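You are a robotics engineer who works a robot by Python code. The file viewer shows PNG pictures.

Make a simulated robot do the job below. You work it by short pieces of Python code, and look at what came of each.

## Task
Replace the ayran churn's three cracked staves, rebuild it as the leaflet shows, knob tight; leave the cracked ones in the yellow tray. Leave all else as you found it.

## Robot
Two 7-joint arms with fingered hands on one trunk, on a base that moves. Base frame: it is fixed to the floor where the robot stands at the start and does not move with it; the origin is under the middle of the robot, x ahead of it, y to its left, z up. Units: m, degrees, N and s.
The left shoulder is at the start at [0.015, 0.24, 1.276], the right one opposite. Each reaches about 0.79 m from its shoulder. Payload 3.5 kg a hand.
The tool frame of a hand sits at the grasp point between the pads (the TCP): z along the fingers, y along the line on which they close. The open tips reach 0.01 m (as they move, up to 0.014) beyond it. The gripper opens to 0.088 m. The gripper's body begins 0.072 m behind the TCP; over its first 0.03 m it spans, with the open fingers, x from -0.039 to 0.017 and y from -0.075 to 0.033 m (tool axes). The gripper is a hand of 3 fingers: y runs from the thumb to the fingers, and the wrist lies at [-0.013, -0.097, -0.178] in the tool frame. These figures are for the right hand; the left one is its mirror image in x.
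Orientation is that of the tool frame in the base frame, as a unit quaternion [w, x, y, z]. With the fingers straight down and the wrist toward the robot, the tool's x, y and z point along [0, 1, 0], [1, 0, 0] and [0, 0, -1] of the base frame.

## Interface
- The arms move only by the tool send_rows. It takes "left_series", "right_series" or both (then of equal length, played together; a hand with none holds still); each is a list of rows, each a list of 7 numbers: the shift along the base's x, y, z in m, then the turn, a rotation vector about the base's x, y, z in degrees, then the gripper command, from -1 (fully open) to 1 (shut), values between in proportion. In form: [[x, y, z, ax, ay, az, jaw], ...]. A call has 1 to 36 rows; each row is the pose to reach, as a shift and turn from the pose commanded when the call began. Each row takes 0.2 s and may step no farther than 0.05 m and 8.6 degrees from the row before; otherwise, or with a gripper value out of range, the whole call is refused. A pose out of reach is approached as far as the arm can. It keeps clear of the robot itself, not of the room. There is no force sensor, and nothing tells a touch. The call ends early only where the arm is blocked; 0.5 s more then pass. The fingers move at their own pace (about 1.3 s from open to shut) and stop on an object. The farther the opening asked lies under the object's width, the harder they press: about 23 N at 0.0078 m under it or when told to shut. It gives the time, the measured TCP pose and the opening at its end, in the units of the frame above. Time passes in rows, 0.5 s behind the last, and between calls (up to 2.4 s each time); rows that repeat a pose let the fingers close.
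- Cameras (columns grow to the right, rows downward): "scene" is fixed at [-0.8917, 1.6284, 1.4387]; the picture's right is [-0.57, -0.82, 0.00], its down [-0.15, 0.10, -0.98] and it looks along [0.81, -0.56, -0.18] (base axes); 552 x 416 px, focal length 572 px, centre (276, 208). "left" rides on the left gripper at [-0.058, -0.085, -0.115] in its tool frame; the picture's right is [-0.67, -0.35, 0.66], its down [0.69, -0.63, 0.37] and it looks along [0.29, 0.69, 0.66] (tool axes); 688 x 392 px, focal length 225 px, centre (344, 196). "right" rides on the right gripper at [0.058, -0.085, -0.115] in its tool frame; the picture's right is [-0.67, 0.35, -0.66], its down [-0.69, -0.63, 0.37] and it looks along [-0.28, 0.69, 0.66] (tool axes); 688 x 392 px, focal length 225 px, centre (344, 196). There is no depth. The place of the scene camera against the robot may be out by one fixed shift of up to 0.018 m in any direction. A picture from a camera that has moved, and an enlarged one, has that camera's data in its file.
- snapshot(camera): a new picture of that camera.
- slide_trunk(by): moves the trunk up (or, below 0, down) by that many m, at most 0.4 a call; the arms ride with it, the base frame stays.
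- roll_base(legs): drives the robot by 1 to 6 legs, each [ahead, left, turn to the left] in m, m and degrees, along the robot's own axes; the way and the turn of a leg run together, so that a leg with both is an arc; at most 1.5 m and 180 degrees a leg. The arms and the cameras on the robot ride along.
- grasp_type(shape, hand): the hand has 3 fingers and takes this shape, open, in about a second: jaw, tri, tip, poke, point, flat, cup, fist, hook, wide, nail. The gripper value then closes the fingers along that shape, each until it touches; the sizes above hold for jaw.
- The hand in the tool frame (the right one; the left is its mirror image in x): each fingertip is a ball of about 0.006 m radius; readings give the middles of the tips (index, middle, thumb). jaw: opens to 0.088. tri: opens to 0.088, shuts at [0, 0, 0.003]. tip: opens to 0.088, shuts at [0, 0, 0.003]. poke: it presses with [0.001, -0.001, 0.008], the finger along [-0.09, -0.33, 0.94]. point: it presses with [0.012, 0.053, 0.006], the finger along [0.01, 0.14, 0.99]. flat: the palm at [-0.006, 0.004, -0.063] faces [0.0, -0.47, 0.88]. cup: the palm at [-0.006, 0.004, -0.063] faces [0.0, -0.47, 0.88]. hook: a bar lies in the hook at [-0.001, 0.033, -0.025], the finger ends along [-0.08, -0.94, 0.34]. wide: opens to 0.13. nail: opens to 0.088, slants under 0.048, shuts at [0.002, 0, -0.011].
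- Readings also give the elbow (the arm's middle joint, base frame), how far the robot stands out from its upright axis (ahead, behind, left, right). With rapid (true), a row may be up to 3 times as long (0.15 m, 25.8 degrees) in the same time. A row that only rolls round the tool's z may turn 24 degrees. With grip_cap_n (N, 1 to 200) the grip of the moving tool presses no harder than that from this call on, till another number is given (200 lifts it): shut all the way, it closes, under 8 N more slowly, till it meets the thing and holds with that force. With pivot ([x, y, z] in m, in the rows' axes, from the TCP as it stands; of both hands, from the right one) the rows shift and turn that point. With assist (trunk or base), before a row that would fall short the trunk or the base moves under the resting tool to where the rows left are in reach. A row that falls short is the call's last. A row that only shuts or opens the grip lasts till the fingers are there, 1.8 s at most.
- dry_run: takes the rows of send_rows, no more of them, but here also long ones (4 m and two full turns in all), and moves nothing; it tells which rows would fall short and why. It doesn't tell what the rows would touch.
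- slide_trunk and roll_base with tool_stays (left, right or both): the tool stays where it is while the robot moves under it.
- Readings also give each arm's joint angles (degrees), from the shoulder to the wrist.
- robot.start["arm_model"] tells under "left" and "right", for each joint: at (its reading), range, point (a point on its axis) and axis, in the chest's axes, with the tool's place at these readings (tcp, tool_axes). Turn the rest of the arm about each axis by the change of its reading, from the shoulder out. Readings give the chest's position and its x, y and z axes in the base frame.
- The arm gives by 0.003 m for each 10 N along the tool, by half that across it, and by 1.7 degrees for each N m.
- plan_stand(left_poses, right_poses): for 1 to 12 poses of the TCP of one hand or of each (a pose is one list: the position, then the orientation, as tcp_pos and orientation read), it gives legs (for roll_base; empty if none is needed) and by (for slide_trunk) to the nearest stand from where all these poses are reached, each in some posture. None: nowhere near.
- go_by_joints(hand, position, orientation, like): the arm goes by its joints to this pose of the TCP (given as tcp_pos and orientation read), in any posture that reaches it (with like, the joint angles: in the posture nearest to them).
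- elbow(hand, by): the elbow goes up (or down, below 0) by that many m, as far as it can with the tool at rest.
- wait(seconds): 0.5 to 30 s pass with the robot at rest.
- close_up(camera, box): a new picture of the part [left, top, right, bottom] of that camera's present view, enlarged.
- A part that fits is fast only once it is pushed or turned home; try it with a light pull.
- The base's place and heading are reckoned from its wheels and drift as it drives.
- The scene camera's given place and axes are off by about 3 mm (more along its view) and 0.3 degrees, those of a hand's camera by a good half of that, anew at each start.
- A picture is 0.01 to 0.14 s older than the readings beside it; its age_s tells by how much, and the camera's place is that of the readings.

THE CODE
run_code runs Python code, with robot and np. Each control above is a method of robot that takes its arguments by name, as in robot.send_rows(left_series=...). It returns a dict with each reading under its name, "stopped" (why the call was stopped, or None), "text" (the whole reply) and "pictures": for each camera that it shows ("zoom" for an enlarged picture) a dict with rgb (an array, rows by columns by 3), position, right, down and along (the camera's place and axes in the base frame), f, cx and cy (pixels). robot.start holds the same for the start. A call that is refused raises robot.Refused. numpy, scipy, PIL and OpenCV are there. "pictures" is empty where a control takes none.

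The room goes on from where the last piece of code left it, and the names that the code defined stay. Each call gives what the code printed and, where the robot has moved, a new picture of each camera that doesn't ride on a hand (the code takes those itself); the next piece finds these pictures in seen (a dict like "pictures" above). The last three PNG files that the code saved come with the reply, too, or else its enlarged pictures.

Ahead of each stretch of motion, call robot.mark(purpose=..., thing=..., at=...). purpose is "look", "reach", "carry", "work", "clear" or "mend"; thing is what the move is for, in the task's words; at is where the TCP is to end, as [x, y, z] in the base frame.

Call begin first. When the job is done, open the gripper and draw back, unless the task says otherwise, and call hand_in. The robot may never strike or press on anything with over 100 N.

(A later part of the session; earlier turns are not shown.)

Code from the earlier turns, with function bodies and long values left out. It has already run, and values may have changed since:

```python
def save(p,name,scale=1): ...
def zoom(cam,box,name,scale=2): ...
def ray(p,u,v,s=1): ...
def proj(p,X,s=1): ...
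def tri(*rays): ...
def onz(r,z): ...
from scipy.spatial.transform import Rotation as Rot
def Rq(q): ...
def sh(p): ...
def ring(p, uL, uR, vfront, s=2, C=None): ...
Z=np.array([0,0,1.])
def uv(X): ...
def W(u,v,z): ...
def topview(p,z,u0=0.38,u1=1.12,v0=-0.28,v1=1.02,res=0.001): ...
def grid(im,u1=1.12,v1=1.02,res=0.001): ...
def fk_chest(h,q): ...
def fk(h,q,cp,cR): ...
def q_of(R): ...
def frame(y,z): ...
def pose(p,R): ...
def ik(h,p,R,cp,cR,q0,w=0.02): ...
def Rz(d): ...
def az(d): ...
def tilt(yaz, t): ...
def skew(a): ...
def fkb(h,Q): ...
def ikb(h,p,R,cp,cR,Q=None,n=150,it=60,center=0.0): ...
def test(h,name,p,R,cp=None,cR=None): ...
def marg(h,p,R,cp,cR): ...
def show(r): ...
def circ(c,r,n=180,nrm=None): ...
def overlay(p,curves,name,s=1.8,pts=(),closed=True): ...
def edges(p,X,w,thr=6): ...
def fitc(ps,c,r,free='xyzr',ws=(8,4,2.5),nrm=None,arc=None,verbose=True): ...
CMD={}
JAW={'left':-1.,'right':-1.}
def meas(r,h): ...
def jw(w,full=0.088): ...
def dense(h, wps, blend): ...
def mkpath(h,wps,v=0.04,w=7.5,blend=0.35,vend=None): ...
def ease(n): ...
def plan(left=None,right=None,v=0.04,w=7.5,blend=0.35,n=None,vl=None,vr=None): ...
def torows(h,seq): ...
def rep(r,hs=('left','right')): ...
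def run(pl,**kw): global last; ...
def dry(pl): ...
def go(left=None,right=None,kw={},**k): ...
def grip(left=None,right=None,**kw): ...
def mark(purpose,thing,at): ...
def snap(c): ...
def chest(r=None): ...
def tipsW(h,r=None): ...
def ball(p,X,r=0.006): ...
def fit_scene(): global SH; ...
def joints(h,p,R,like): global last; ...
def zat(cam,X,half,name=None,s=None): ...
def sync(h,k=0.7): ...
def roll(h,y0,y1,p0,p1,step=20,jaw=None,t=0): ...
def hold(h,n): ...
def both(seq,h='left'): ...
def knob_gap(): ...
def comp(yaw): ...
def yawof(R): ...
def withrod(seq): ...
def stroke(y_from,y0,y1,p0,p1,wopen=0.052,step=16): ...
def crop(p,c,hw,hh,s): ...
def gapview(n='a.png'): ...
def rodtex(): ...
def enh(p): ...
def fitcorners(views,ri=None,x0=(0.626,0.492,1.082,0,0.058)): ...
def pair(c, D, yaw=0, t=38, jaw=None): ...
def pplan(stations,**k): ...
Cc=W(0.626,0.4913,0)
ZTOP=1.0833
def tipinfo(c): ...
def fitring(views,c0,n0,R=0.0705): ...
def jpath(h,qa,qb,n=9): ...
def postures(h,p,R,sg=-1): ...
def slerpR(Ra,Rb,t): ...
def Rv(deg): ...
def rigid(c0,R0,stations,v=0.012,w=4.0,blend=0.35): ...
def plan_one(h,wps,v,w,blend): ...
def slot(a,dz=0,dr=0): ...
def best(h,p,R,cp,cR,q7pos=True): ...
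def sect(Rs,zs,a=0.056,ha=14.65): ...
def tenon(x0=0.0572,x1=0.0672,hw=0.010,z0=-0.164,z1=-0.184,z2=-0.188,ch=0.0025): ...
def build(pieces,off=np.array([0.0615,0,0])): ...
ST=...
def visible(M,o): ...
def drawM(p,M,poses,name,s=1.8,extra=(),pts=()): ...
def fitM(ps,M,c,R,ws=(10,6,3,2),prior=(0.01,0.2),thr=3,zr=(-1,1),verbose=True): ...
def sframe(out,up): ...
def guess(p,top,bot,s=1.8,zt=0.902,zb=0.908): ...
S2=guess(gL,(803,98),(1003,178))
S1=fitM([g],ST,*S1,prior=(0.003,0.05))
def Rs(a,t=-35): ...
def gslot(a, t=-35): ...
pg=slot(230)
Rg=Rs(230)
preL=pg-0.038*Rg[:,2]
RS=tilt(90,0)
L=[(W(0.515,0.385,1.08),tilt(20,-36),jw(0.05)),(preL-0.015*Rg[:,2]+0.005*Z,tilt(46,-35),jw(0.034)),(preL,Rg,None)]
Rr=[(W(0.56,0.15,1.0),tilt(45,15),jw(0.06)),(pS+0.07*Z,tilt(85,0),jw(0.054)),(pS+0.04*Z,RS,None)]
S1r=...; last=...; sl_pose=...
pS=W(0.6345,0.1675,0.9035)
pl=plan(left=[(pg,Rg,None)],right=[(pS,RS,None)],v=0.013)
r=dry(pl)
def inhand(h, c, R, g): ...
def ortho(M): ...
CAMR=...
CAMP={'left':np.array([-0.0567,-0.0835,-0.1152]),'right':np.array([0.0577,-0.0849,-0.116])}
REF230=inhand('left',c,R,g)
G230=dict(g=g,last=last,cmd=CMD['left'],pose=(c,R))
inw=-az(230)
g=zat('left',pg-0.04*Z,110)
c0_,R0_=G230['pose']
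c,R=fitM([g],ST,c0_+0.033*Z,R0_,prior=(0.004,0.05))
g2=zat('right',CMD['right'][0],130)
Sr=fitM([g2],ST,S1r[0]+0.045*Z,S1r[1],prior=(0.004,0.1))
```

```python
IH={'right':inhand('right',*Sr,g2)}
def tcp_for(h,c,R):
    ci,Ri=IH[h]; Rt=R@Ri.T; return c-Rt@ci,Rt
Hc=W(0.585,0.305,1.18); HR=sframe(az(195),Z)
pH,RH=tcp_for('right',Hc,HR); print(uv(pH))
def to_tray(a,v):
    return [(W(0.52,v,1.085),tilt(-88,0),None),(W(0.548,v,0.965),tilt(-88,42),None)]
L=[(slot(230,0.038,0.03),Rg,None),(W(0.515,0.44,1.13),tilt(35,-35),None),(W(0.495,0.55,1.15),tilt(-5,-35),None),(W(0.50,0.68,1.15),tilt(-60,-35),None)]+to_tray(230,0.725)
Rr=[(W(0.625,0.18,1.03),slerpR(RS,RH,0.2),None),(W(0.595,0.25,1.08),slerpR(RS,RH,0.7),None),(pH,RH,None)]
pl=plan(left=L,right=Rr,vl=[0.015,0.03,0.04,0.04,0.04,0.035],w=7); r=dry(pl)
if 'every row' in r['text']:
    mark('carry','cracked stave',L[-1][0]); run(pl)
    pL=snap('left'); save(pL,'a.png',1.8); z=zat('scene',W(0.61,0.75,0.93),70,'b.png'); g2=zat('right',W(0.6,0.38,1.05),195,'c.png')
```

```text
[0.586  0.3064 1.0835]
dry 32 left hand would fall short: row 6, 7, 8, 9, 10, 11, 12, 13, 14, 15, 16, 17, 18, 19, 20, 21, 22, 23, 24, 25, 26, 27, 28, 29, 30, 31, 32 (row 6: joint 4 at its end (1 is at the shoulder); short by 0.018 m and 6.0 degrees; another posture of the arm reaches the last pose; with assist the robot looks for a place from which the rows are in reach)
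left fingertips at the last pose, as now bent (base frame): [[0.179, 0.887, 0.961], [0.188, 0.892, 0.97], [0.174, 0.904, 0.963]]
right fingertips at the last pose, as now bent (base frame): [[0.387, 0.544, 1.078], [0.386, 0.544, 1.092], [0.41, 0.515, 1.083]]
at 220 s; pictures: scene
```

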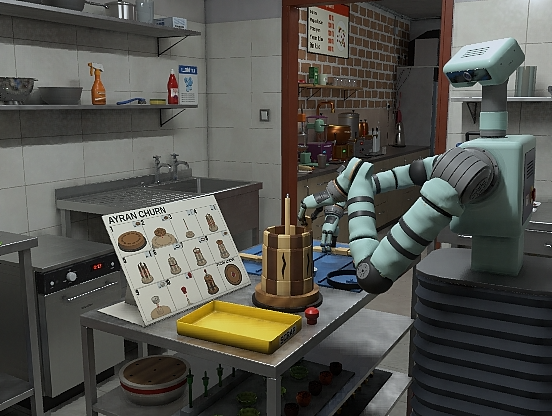

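```python
L=[(slot(230,0.036,0.036),tilt(47,-35),None),(W(0.552,0.407,1.108),tilt(10,-35),None),(W(0.522,0.45,1.115),tilt(-25,-35),None),(W(0.512,0.54,1.13),tilt(-55,-35),None),(W(0.515,0.68,1.13),tilt(-80,-30),None)]+to_tray(230,0.725)
pl=plan(left=L,right=Rr,vl=[0.014,0.03,0.03,0.04,0.04,0.04,0.035],w=7.5); r=dry(pl)
if 'every row' in r['text']:
    mark('carry','cracked stave',L[-1][0]); run(pl)
    pL=snap('left'); save(pL,'a.png',1.8); z=zat('scene',W(0.61,0.75,0.93),70,'b.png'); g2=zat('right',W(0.6,0.38,1.05),195,'c.png')
```

```text
dry 31 left hand would fall short: row 20, 21, 22 (row 20: joint 5 at its end (1 is at the shoulder); short by 0.021 m and 4.0 degrees; another posture of the arm reaches the last pose; with assist the robot looks for a place from which the rows are in reach)
left fingertips at the last pose, as now bent (base frame): [[0.179, 0.887, 0.961], [0.188, 0.892, 0.97], [0.174, 0.904, 0.963]]
right fingertips at the last pose, as now bent (base frame): [[0.387, 0.544, 1.078], [0.386, 0.544, 1.092], [0.41, 0.515, 1.083]]
at 220 s; pictures: scene
```

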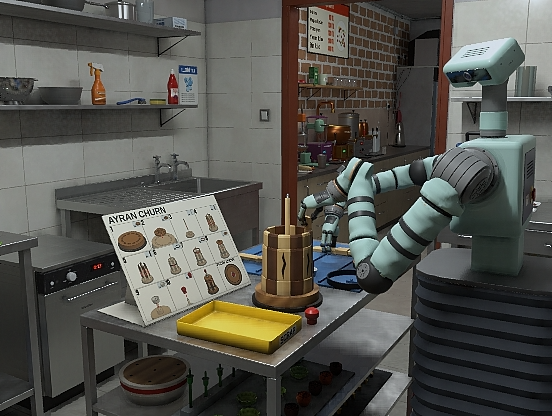

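```python
def to_tray(v):
    return [(W(0.515,0.67,1.115),tilt(-52,-18),None),(W(0.525,v,1.05),tilt(-76,15),None),(W(0.548,v,0.965),tilt(-88,42),None)]
L=[(slot(230,0.036,0.036),tilt(47,-35),None),(W(0.552,0.407,1.108),tilt(10,-35),None),(W(0.522,0.45,1.115),tilt(-20,-35),None),(W(0.512,0.55,1.125),tilt(-35,-35),None)]+to_tray(0.725)
pl=plan(left=L,right=Rr,vl=[0.014,0.03,0.03,0.04,0.04,0.04,0.035],w=7.5); r=dry(pl)
ci,Ri=REF230
print([tuple(uv(p+R@(ci+Ri@np.array([0,0,-0.188]))).round(2).tolist()) for p,R,j in pl['left']][::2])
if 'every row' in r['text']:
    mark('carry','cracked stave',L[-1][0]); run(pl)
    pL=snap('left'); save(pL,'a.png',1.8); z=zat('scene',W(0.61,0.75,0.93),70,'b.png'); g2=zat('right',W(0.6,0.38,1.05),195,'c.png')
```

```text
dry 28 every row is in reach
left fingertips at the last pose, as now bent (base frame): [[0.179, 0.887, 0.961], [0.188, 0.892, 0.97], [0.174, 0.904, 0.963]]
right fingertips at the last pose, as now bent (base frame): [[0.387, 0.544, 1.078], [0.386, 0.544, 1.092], [0.41, 0.515, 1.083]]
[(0.58, 0.44, 0.93), (0.56, 0.42, 0.93), (0.55, 0.42, 0.93), (0.55, 0.41, 0.93), (0.54, 0.42, 0.93), (0.53, 0.44, 0.93), (0.52, 0.49, 0.94), (0.52, 0.57, 0.95), (0.54, 0.66, 0.94), (0.58, 0.72, 0.94), (0.62, 0.74, 0.94), (0.65, 0.76, 0.94), (0.69, 0.75, 0.93), (0.72, 0.74, 0.93)]
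t 226.6 stopped None
  left [0.5486 0.726  0.9651] err mm [0.6 1.  0.1] rot 0.2 w 0.0018 q [  15   11   45  103  105 -134  -71] el [0.24 0.65 0.99]
  right [0.5864 0.3038 1.0836] err mm [ 0.4 -2.6  0.1] rot 0.4 w 0.0206 q [ 26  41 -46 119  10 -16 -48] el [ 0.29 -0.08  1.06]
at 227 s; pictures: scene, a.png, b.png, c.png
```

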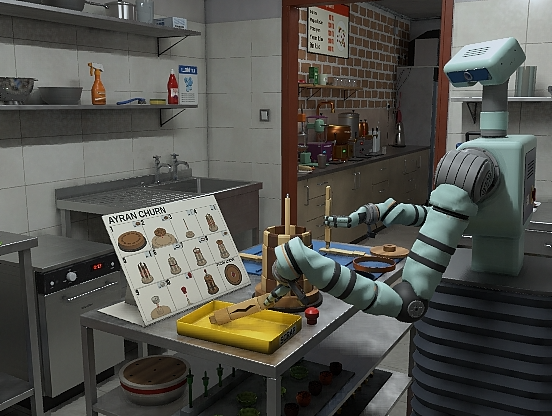

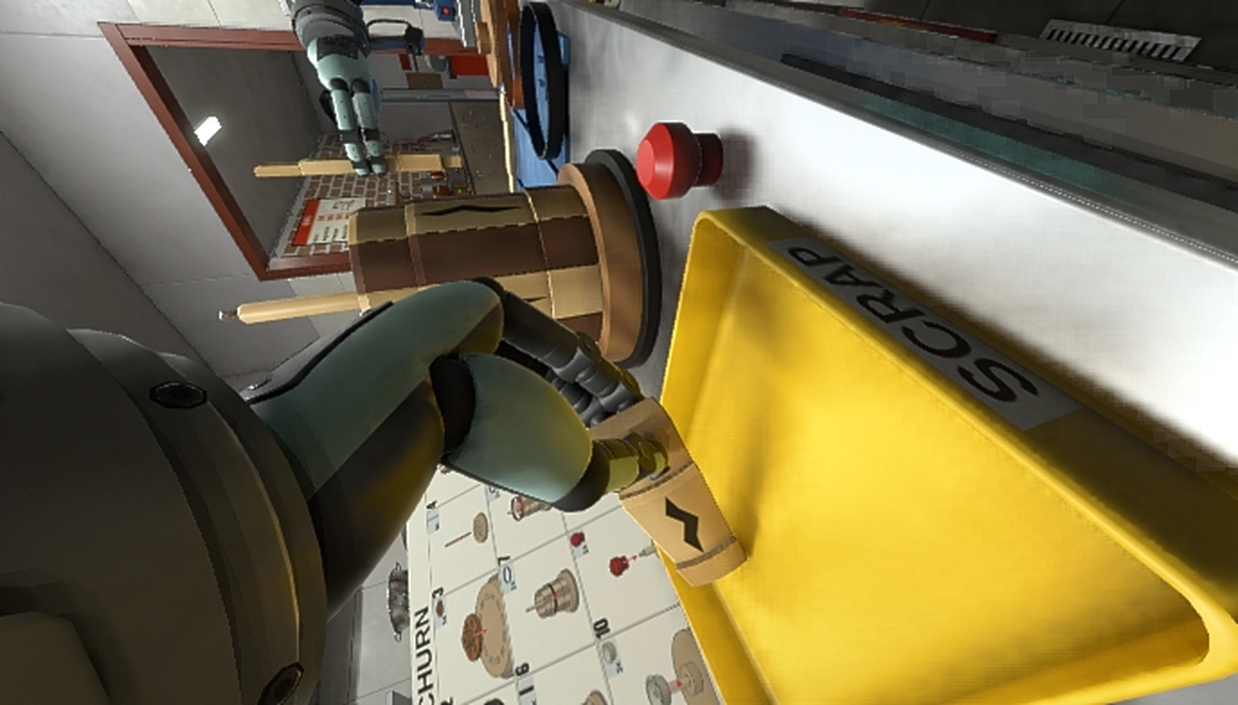

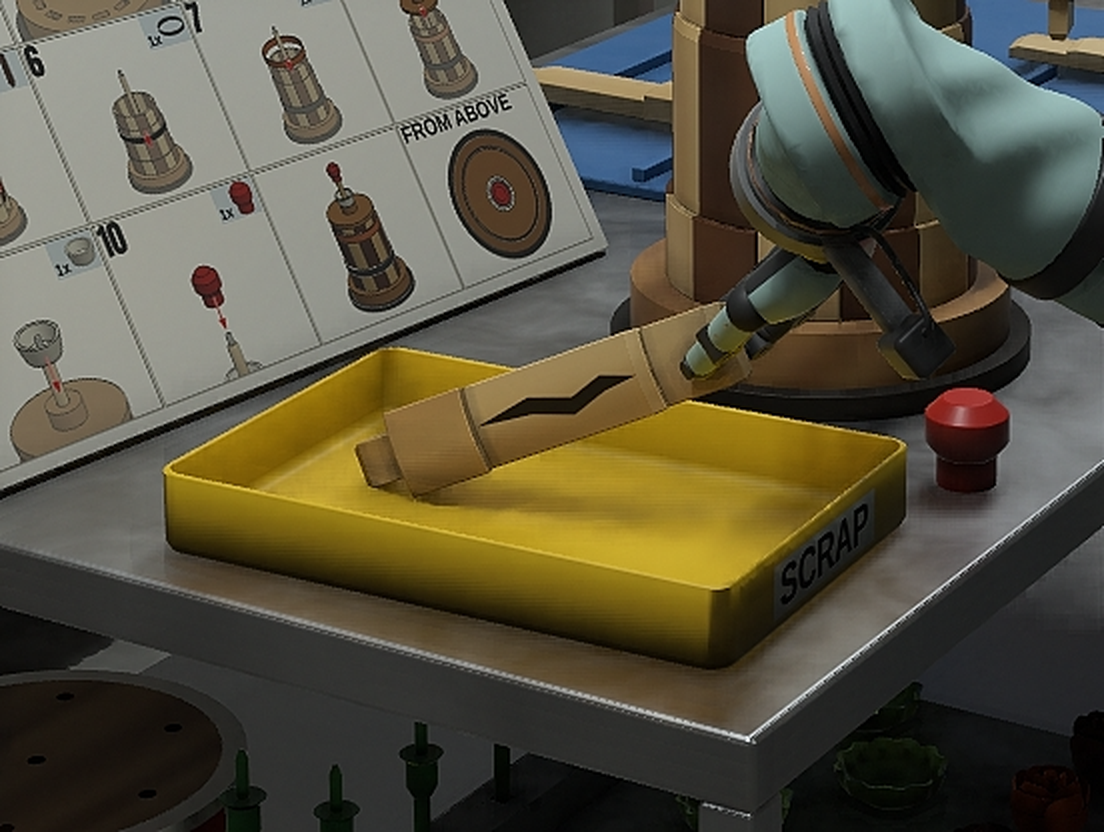

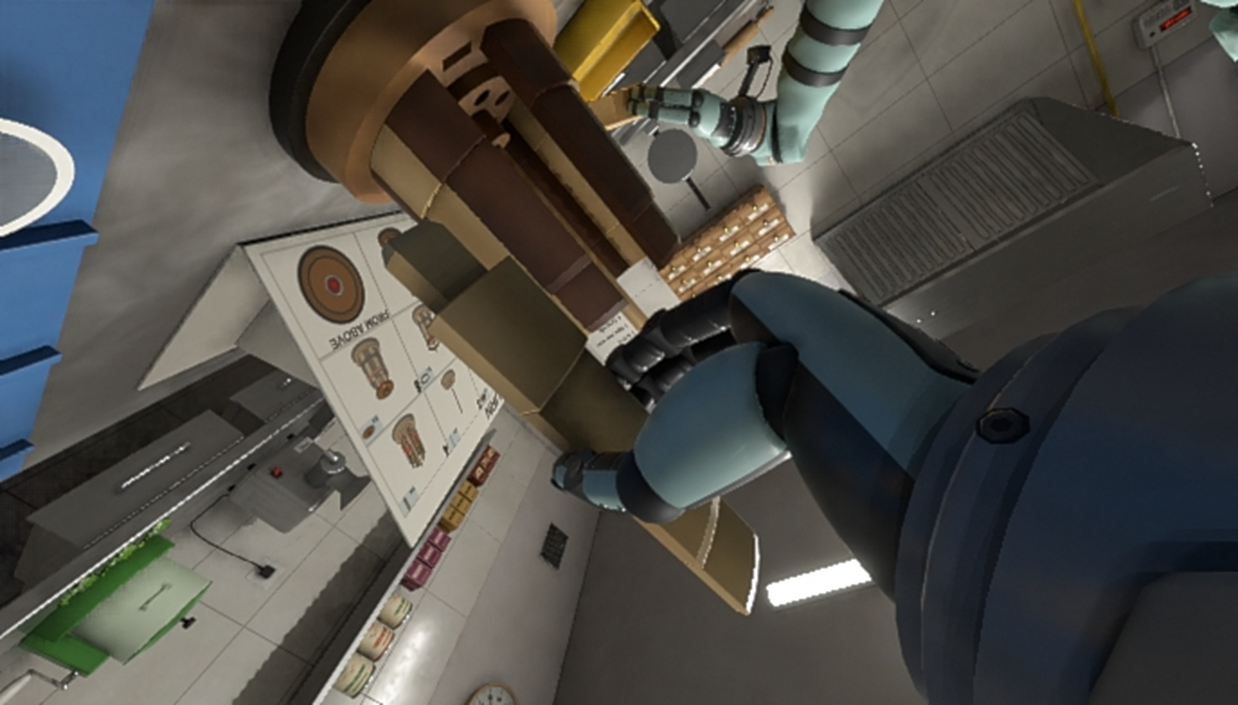

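```python
import inspect
zs=zat('scene',W(0.6,0.72,0.95),45,'a.png')
gl=snap('left'); save(gl,'b.png',1.6)
gr=snap('right'); save(gr,'c.png',1.6)
print(REF230, IH.keys())
```

```text
(array([-0.0012, -0.0022, -0.0111]), array([[-0.0338, -0.8201, -0.5712],
       [-0.9991,  0.0403,  0.0012],
       [ 0.022 ,  0.5708, -0.8208]])) dict_keys(['right'])
(p, top, bot, s=1.8, zt=0.902, zb=0.908)
at 227 s; pictures: a.png, b.png, c.png
```

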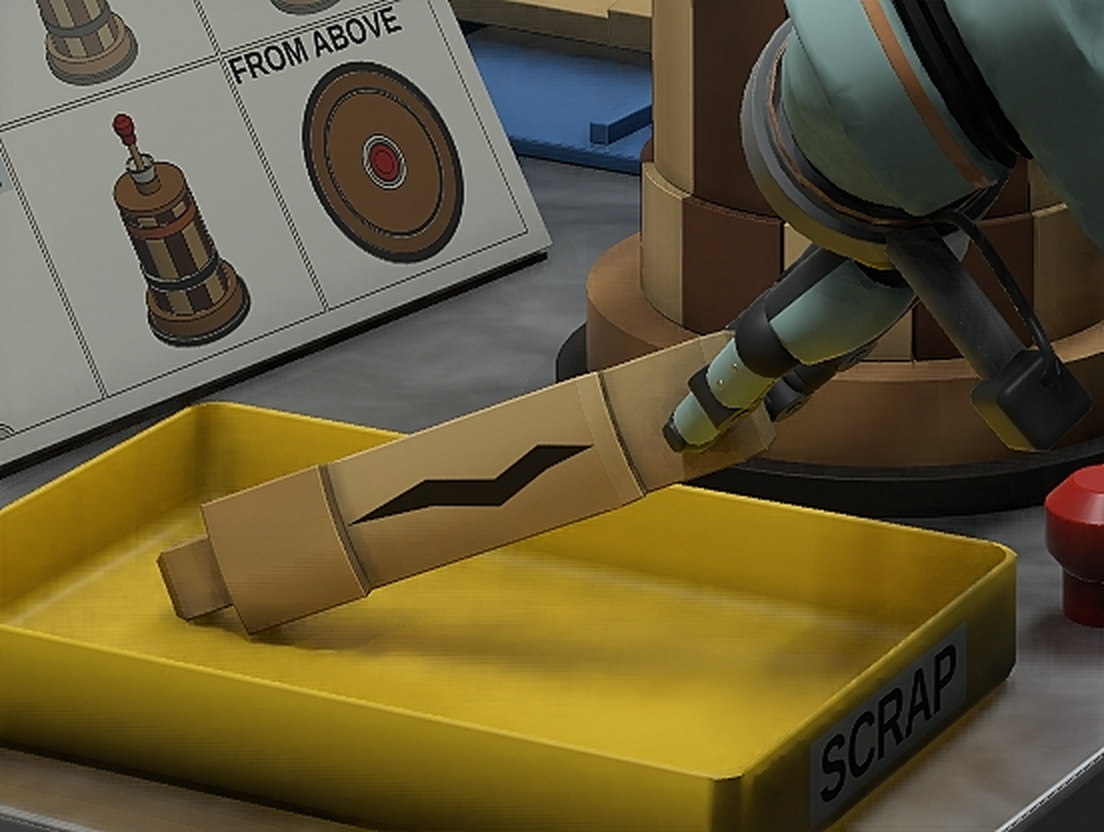

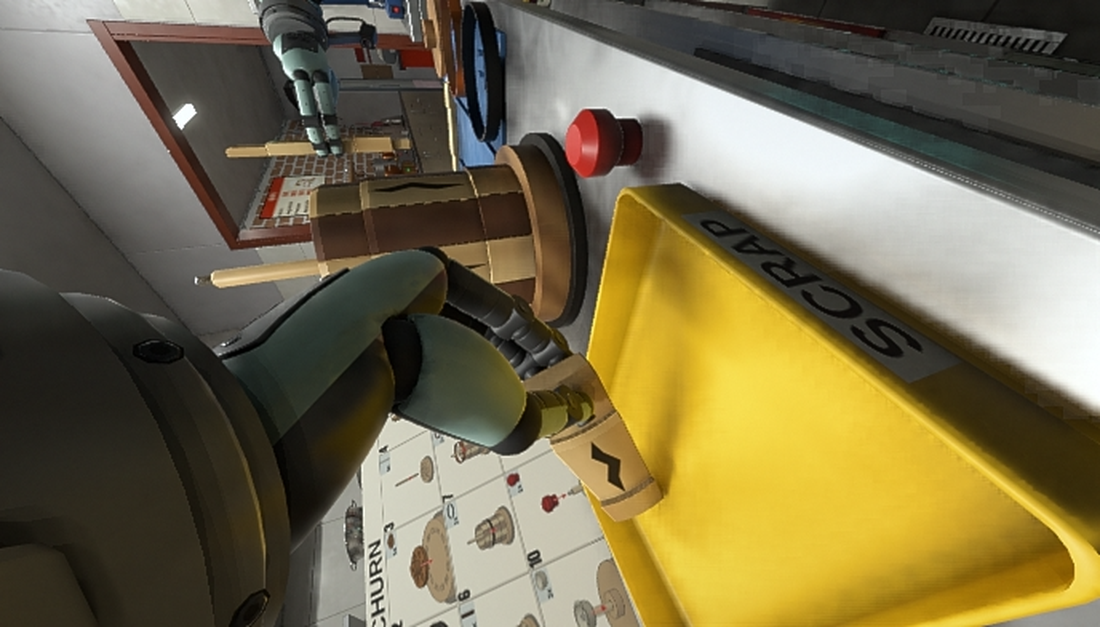

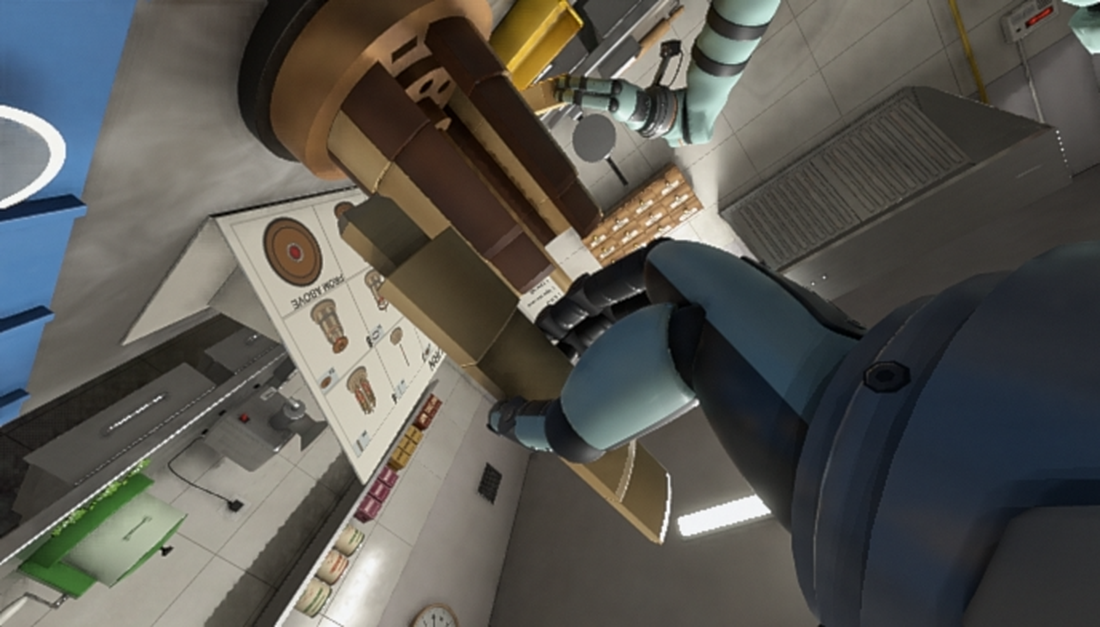

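```python
p,R=meas(last,'left')
ci,Ri=REF230
c0=p+R@ci; R0=R@Ri
R0=Rot.from_rotvec(np.radians(12)*az(90)).as_matrix()@R0
c0=p+R0[:,2]*0.015+R@np.array([0,-0.002,0])
zl=zat('left',c0-0.08*R0[:,2],70)
print(uv(R0[:,2]),uv(R0[:,0]))
c,Rr=fitM([sh(zs),zl],ST,c0,R0,ws=(20,12,6,3,2))
drawM(sh(zs),ST,[(c,Rr)],'a.png',2); drawM(zl,ST,[(c,Rr)],'b.png',1.6)
X=c+ST['p']@Rr.T
print(uv(X[X[:,2].argmin()]), inhand('left',c,Rr,gl))
```

```text
[-0.9037 -0.033   0.4269] [-0.0497  0.9983 -0.028 ]
  top [0.5416 0.7264 0.9683] up [-0.902 -0.017  0.431] out [0.012 0.998 0.064] inl 255/353
[0.7032 0.7272 0.8797] (array([-0.0034,  0.0001, -0.0073]), array([[ 0.0731, -0.9202, -0.3844],
       [-0.9971, -0.0745, -0.0116],
       [-0.018 ,  0.3842, -0.9232]]))
at 227 s; pictures: a.png, b.png
```

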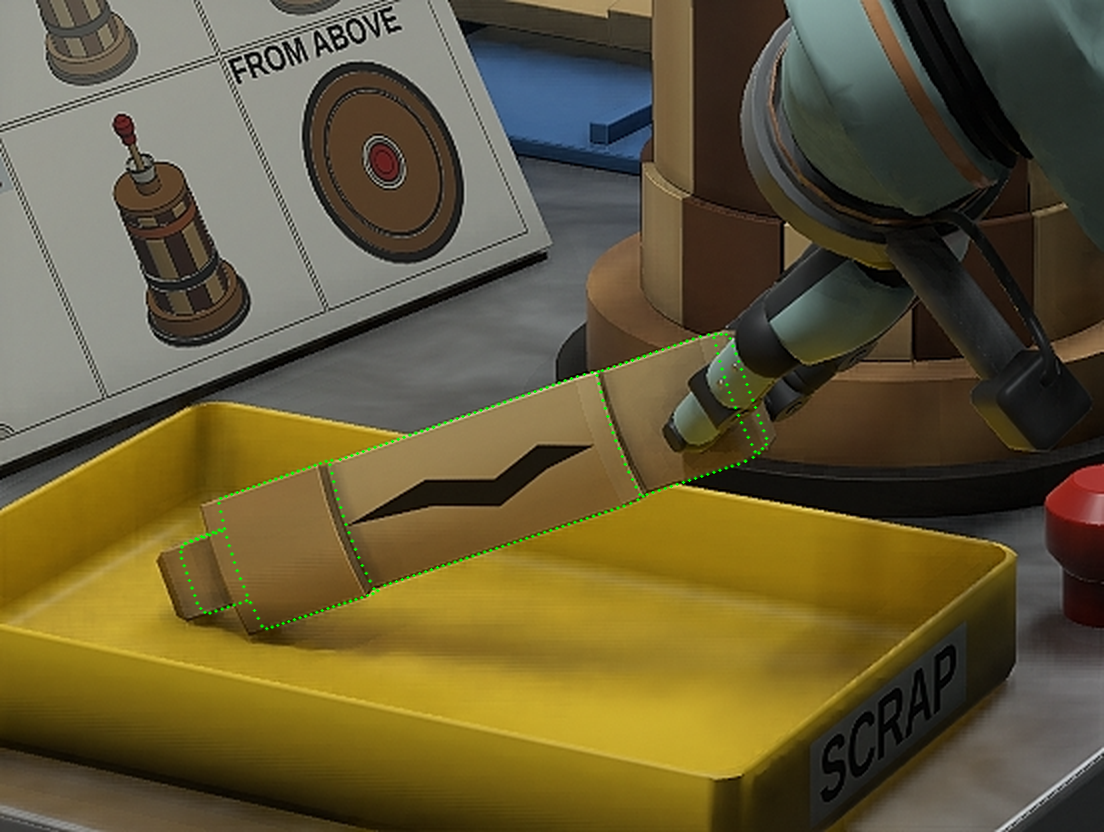

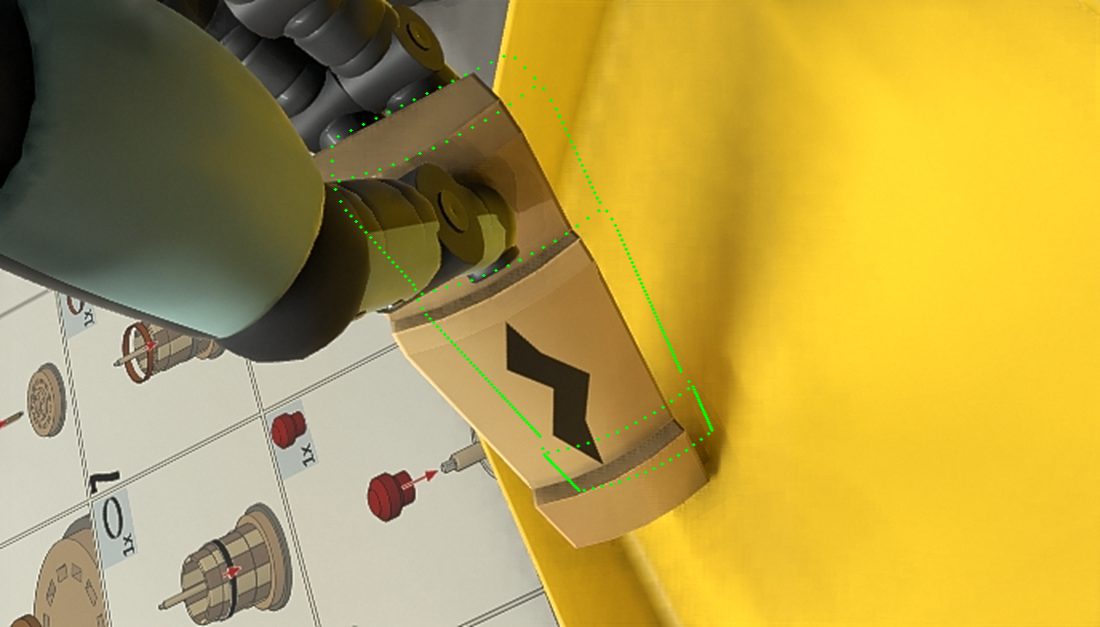

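```python
for dy in (3,6,9):
    R0b=Rot.from_rotvec(np.radians(dy)*Z).as_matrix()@sframe(az(90),Rr[:,2])
    c2,R2=fitM([sh(zs),zl],ST,p+R@ci,R0b,ws=(10,6,3,2))
    X=c2+ST['p']@R2.T
    print(uv(X[X[:,2].argmin()]), inhand('left',c2,R2,gl)[0])
    if dy==6: cb,Rb=c2,R2
drawM(sh(zs),ST,[(cb,Rb)],'a.png',2); drawM(zl,ST,[(cb,Rb)],'b.png',1.6)
```

```text
top [0.5391 0.7285 0.9701] up [-0.903 -0.076  0.423] out [-0.063  0.997  0.045] inl 300/401
[0.7011 0.7396 0.883 ] [-0.0041 -0.0021 -0.0103]
  top [0.5369 0.7301 0.9713] up [-0.902 -0.09   0.421] out [-0.076  0.996  0.05 ] inl 291/390
[0.699  0.7439 0.8846] [-0.0048 -0.0038 -0.0126]
  top [0.5358 0.7309 0.972 ] up [-0.901 -0.148  0.408] out [-0.15   0.988  0.028] inl 285/387
[0.6979 0.7548 0.8877] [-0.0051 -0.0046 -0.0139]
at 227 s; pictures: a.png, b.png
```

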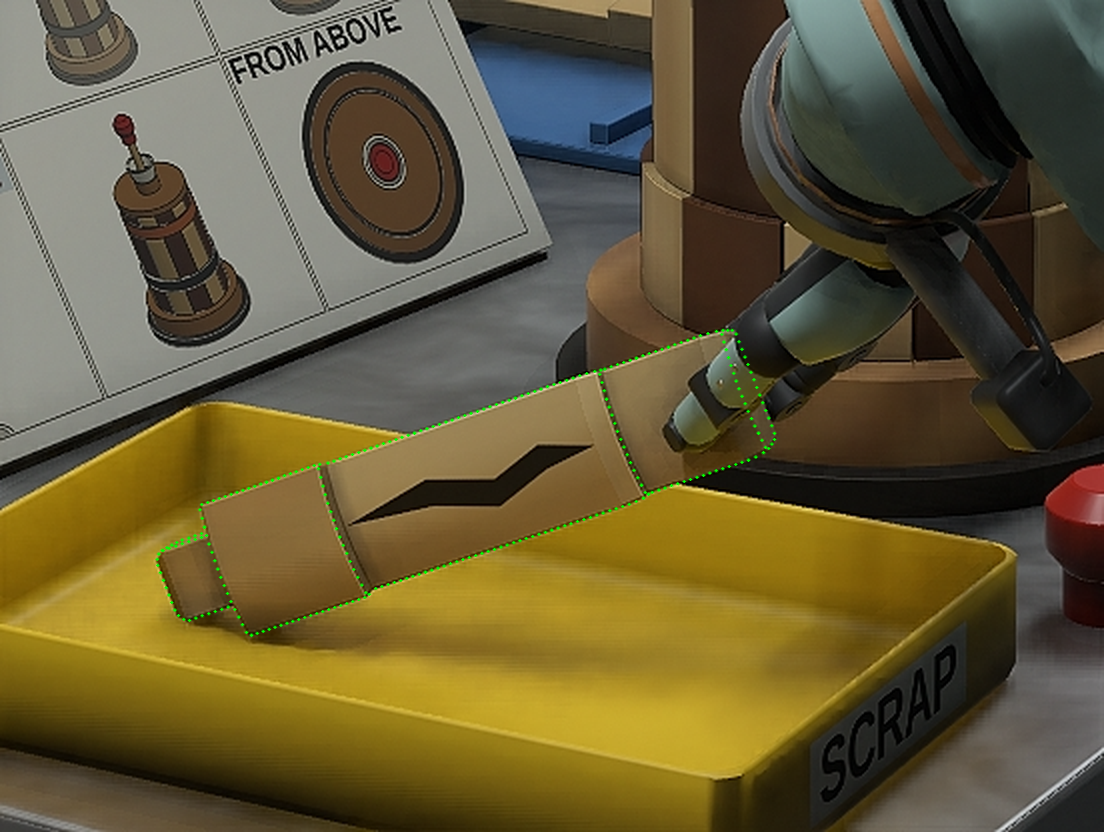

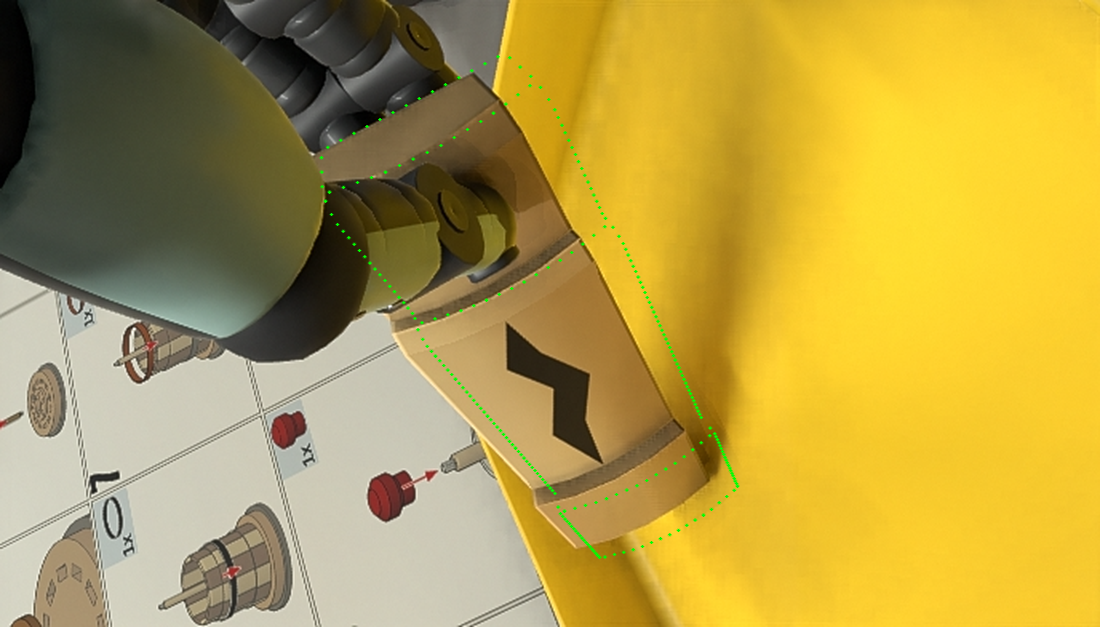

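```python
pl=plan(left=[(W(0.545,0.724,0.935),tilt(-88,46),None),(W(0.538,0.722,0.907),tilt(-88,49),None)],v=0.018)
r=dry(pl)
mark('carry','cracked stave into the yellow tray',W(0.538,0.722,0.907))
run(pl)
zs=zat('scene',W(0.6,0.72,0.93),45,'a.png')
gl=snap('left'); save(gl,'b.png',1.6)
```

```text
dry 5 every row is in reach
left fingertips at the last pose, as now bent (base frame): [[0.171, 0.88, 0.901], [0.179, 0.884, 0.912], [0.166, 0.896, 0.905]]
t 228.1 stopped None
  left [0.5374 0.7223 0.9078] err mm [-0.6  0.3  0.8] rot 0.3 w 0.0021 q [   6    9   42   99   99 -113  -96] el [0.19 0.64 0.98]
at 228 s; pictures: scene, a.png, b.png
```

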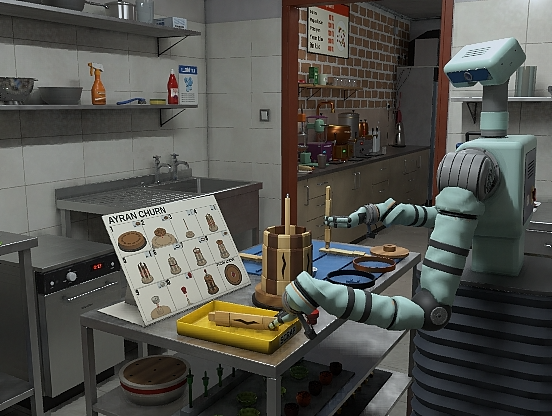

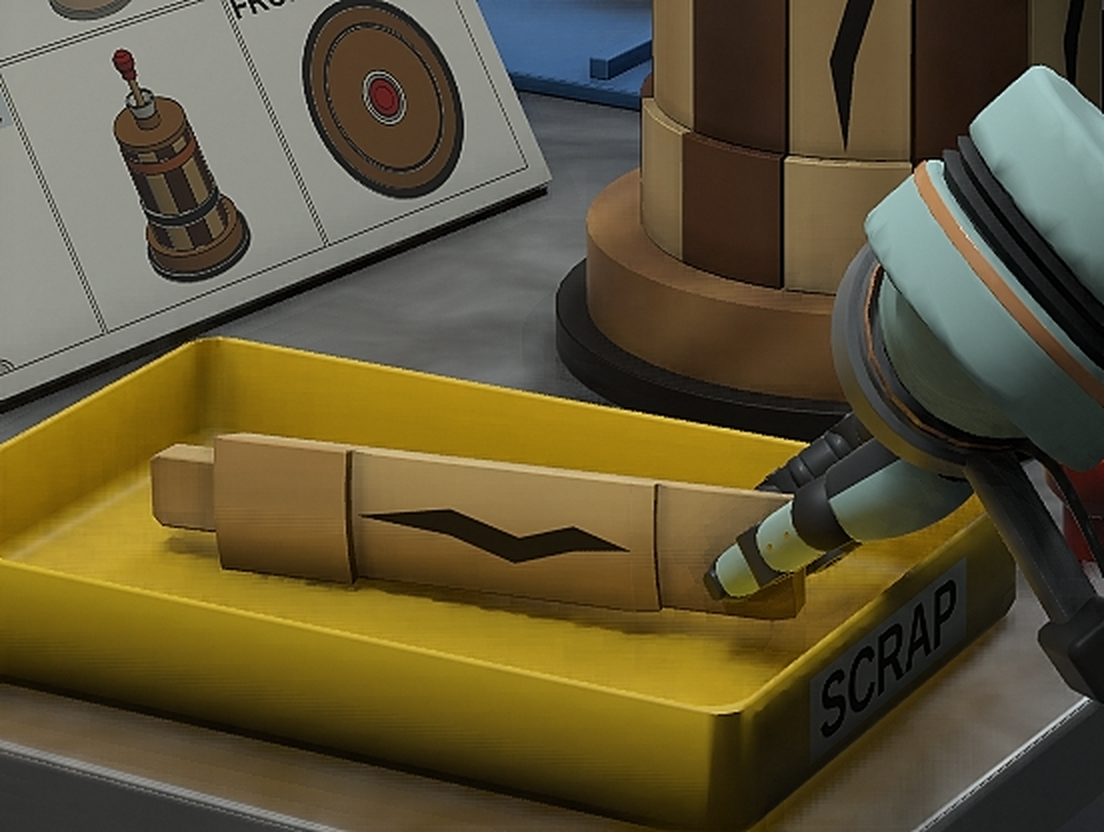

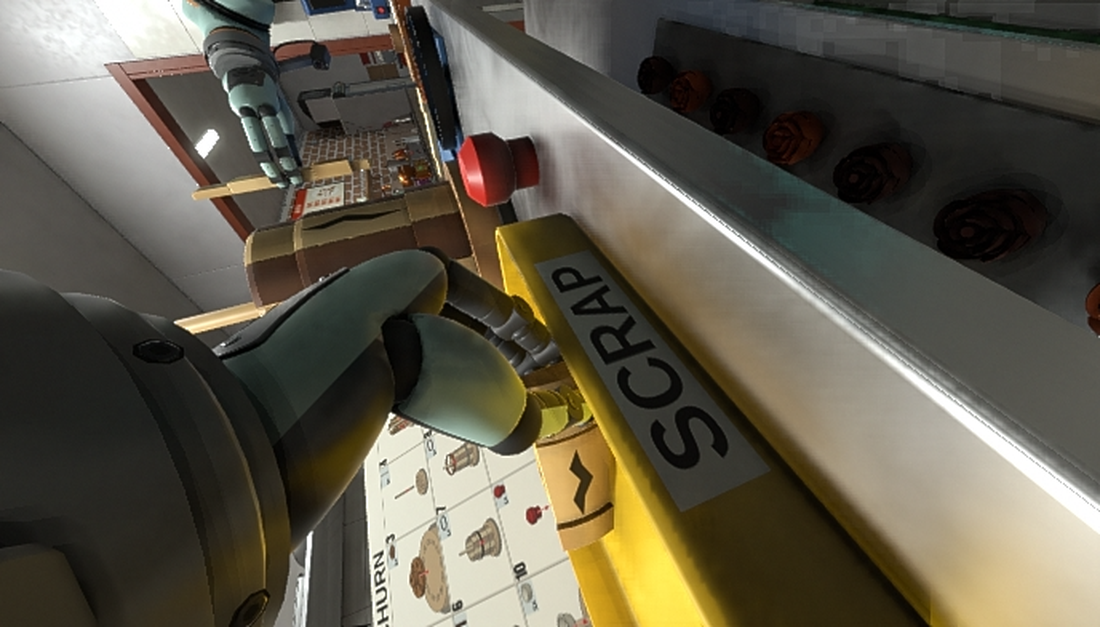

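```python
RHL=tilt(15,-35)
pHL=Hc-0.0125*Z-0.002*az(195)
j34=jw(0.036)
def from_tray(v): return [(W(0.52,v,0.96),tilt(-88,42),None),(W(0.52,v-0.01,1.06),tilt(-74,12),None),(W(0.515,0.63,1.15),tilt(-48,-20),None)]
way=from_tray(0.722)+[(W(0.52,0.50,1.20),tilt(-20,-35),None),(W(0.555,0.39,1.225),tilt(5,-35),None),(pHL-0.04*RHL[:,2],RHL,None)]
pl=plan(left=way); r=dry(pl)
print(uv(pHL), uv(pHL-0.04*RHL[:,2]))
```

```text
dry 22 every row is in reach
left fingertips at the last pose, as now bent (base frame): [[0.388, 0.547, 1.202], [0.381, 0.556, 1.195], [0.372, 0.538, 1.199]]
[0.5869 0.3055 1.1675] [0.581  0.3277 1.2003]
at 228 s; pictures: scene
```

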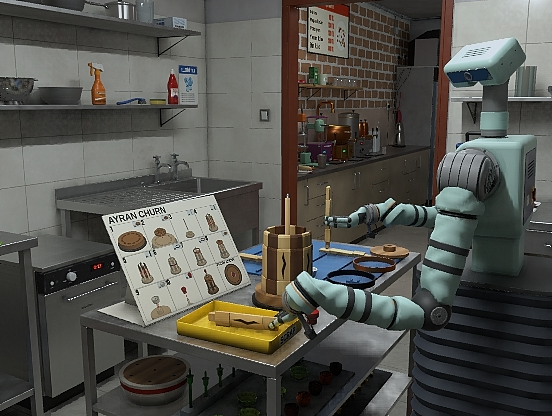

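```python
mark('clear','cracked stave in the yellow tray',W(0.52,0.722,0.96))
grip(left=j34)
pl=plan(left=way)
n0=3
run({'left':pl['left'][:n0]}) if False else None
mark('reach','spare stave',pHL-0.04*RHL[:,2])
run(pl)
zs=zat('scene',W(0.6,0.72,0.93),45,'a.png')
gl=snap('left'); save(gl,'b.png',1.6)
zs2=zat('scene',Hc-0.06*Z,45,'c.png')
```

```text
t 229.6 stopped None
  left [0.5374 0.7224 0.9077] err mm [-0.6  0.4  0.7] rot 0.1 w 0.036 q [   6    9   42   99   99 -113  -96] el [0.19 0.64 0.98]
t 234.7 stopped None
  left [0.582  0.3279 1.2007] err mm [1.  0.2 0.4] rot 0.2 w 0.0358 q [  72   39  -48  121   80 -110  146] el [0.44 0.68 1.24]
at 235 s; pictures: scene, a.png, b.png, c.png
```

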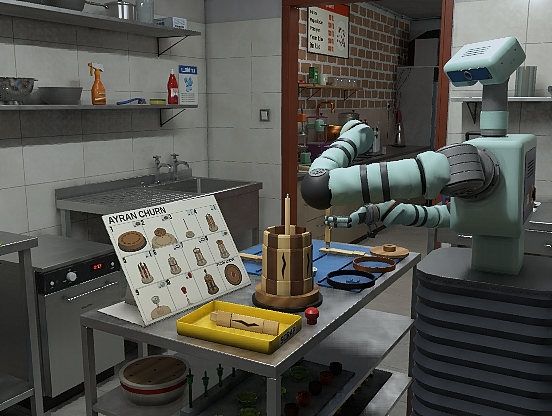

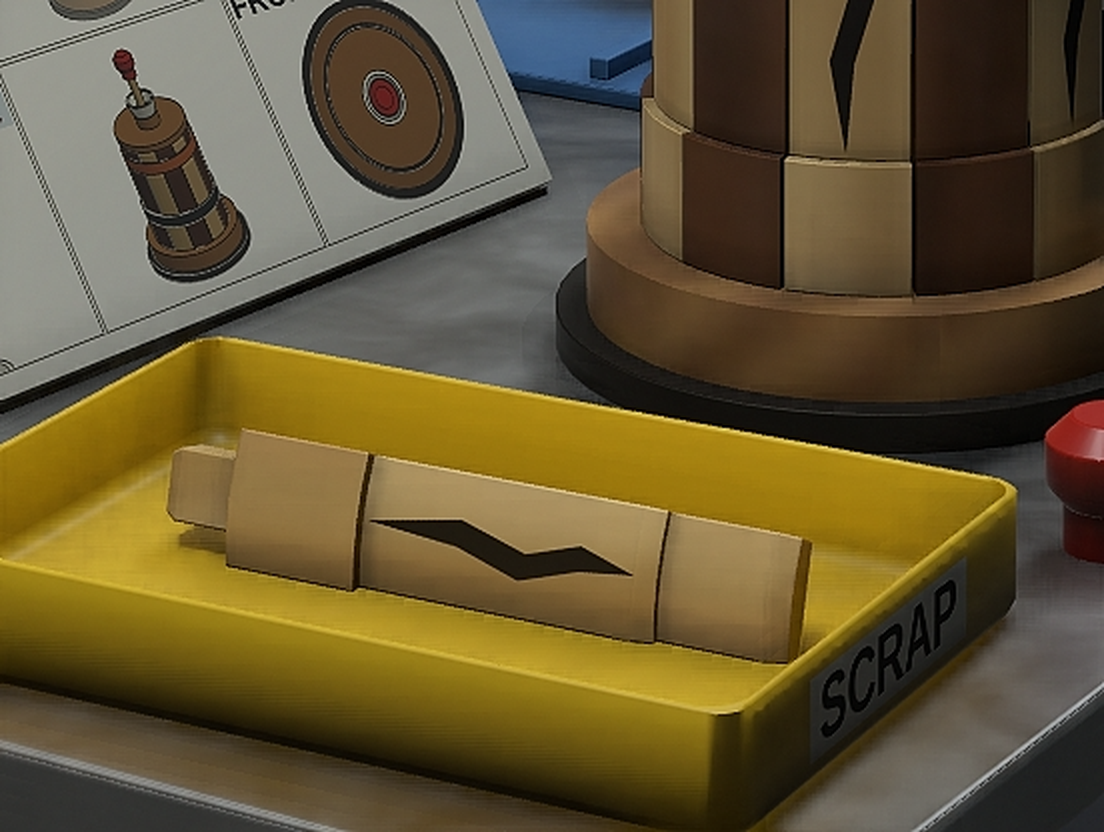

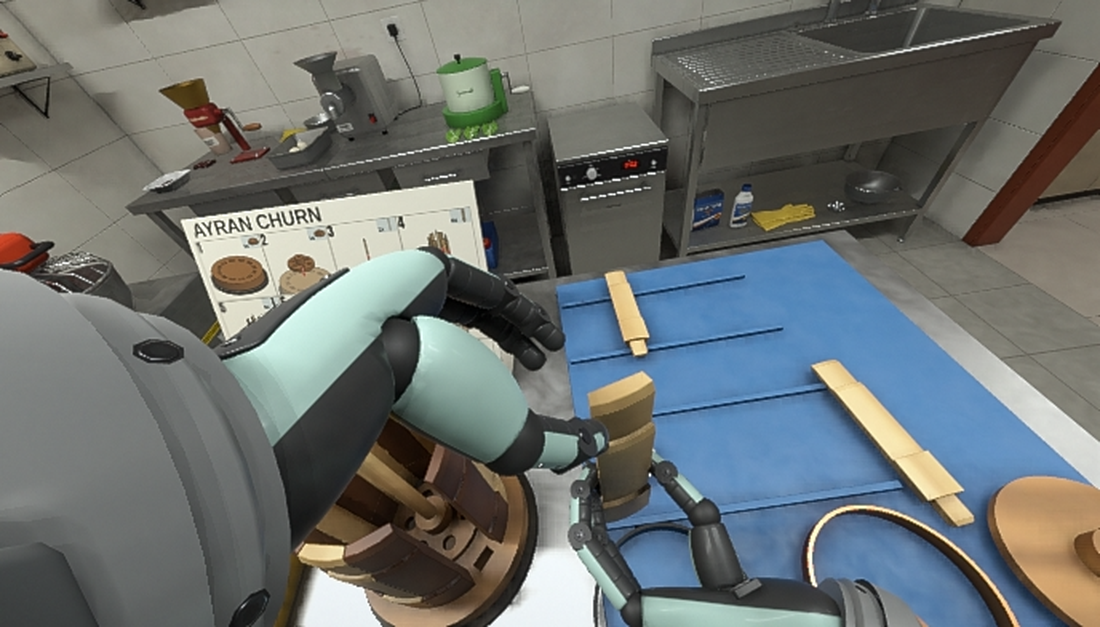

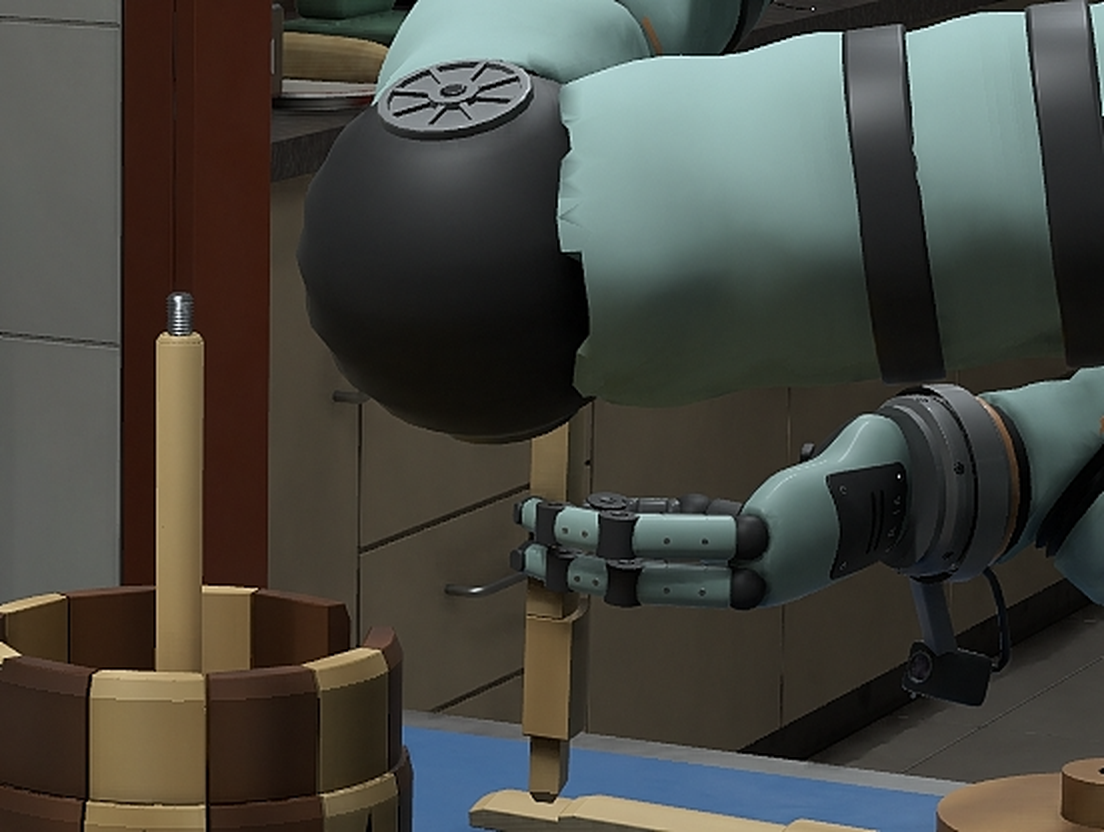

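```python
zl=zat('left',Hc-0.04*Z,50); zr=zat('right',Hc-0.09*Z,130)
print('all'); c1,R1=fitM([zl,zr,sh(zs2)],ST,Hc,HR,ws=(12,6,3,2))
print('left'); c1l,R1l=fitM([zl],ST,c1,R1,ws=(6,3,2),prior=(0.002,0.02))
drawM(zl,ST,[(c1,R1)],'a.png',1.6,pts=[pHL]); 
GS2a=zat('left',W(0.66,-0.015,0.9),60); GS3a=zat('left',W(0.91,0.223,0.9),36)
save(GS2a,'b.png',1.8); save(GS3a,'c.png',1.8)
print(S2)
```

```text
all
  top [0.5846 0.3034 1.1817] up [-0.012 -0.007  1.   ] out [-0.967 -0.255 -0.014] inl 673/844
left
  top [0.5853 0.3032 1.1804] up [-0.008 -0.008  1.   ] out [-0.968 -0.251 -0.01 ] inl 225/267
(array([0.6604, 0.3221, 0.8977]), array([[ 0.    ,  0.3563,  0.9344],
       [ 0.    , -0.9344,  0.3563],
       [ 1.    ,  0.    ,  0.    ]]))
at 235 s; pictures: a.png, b.png, c.png
```

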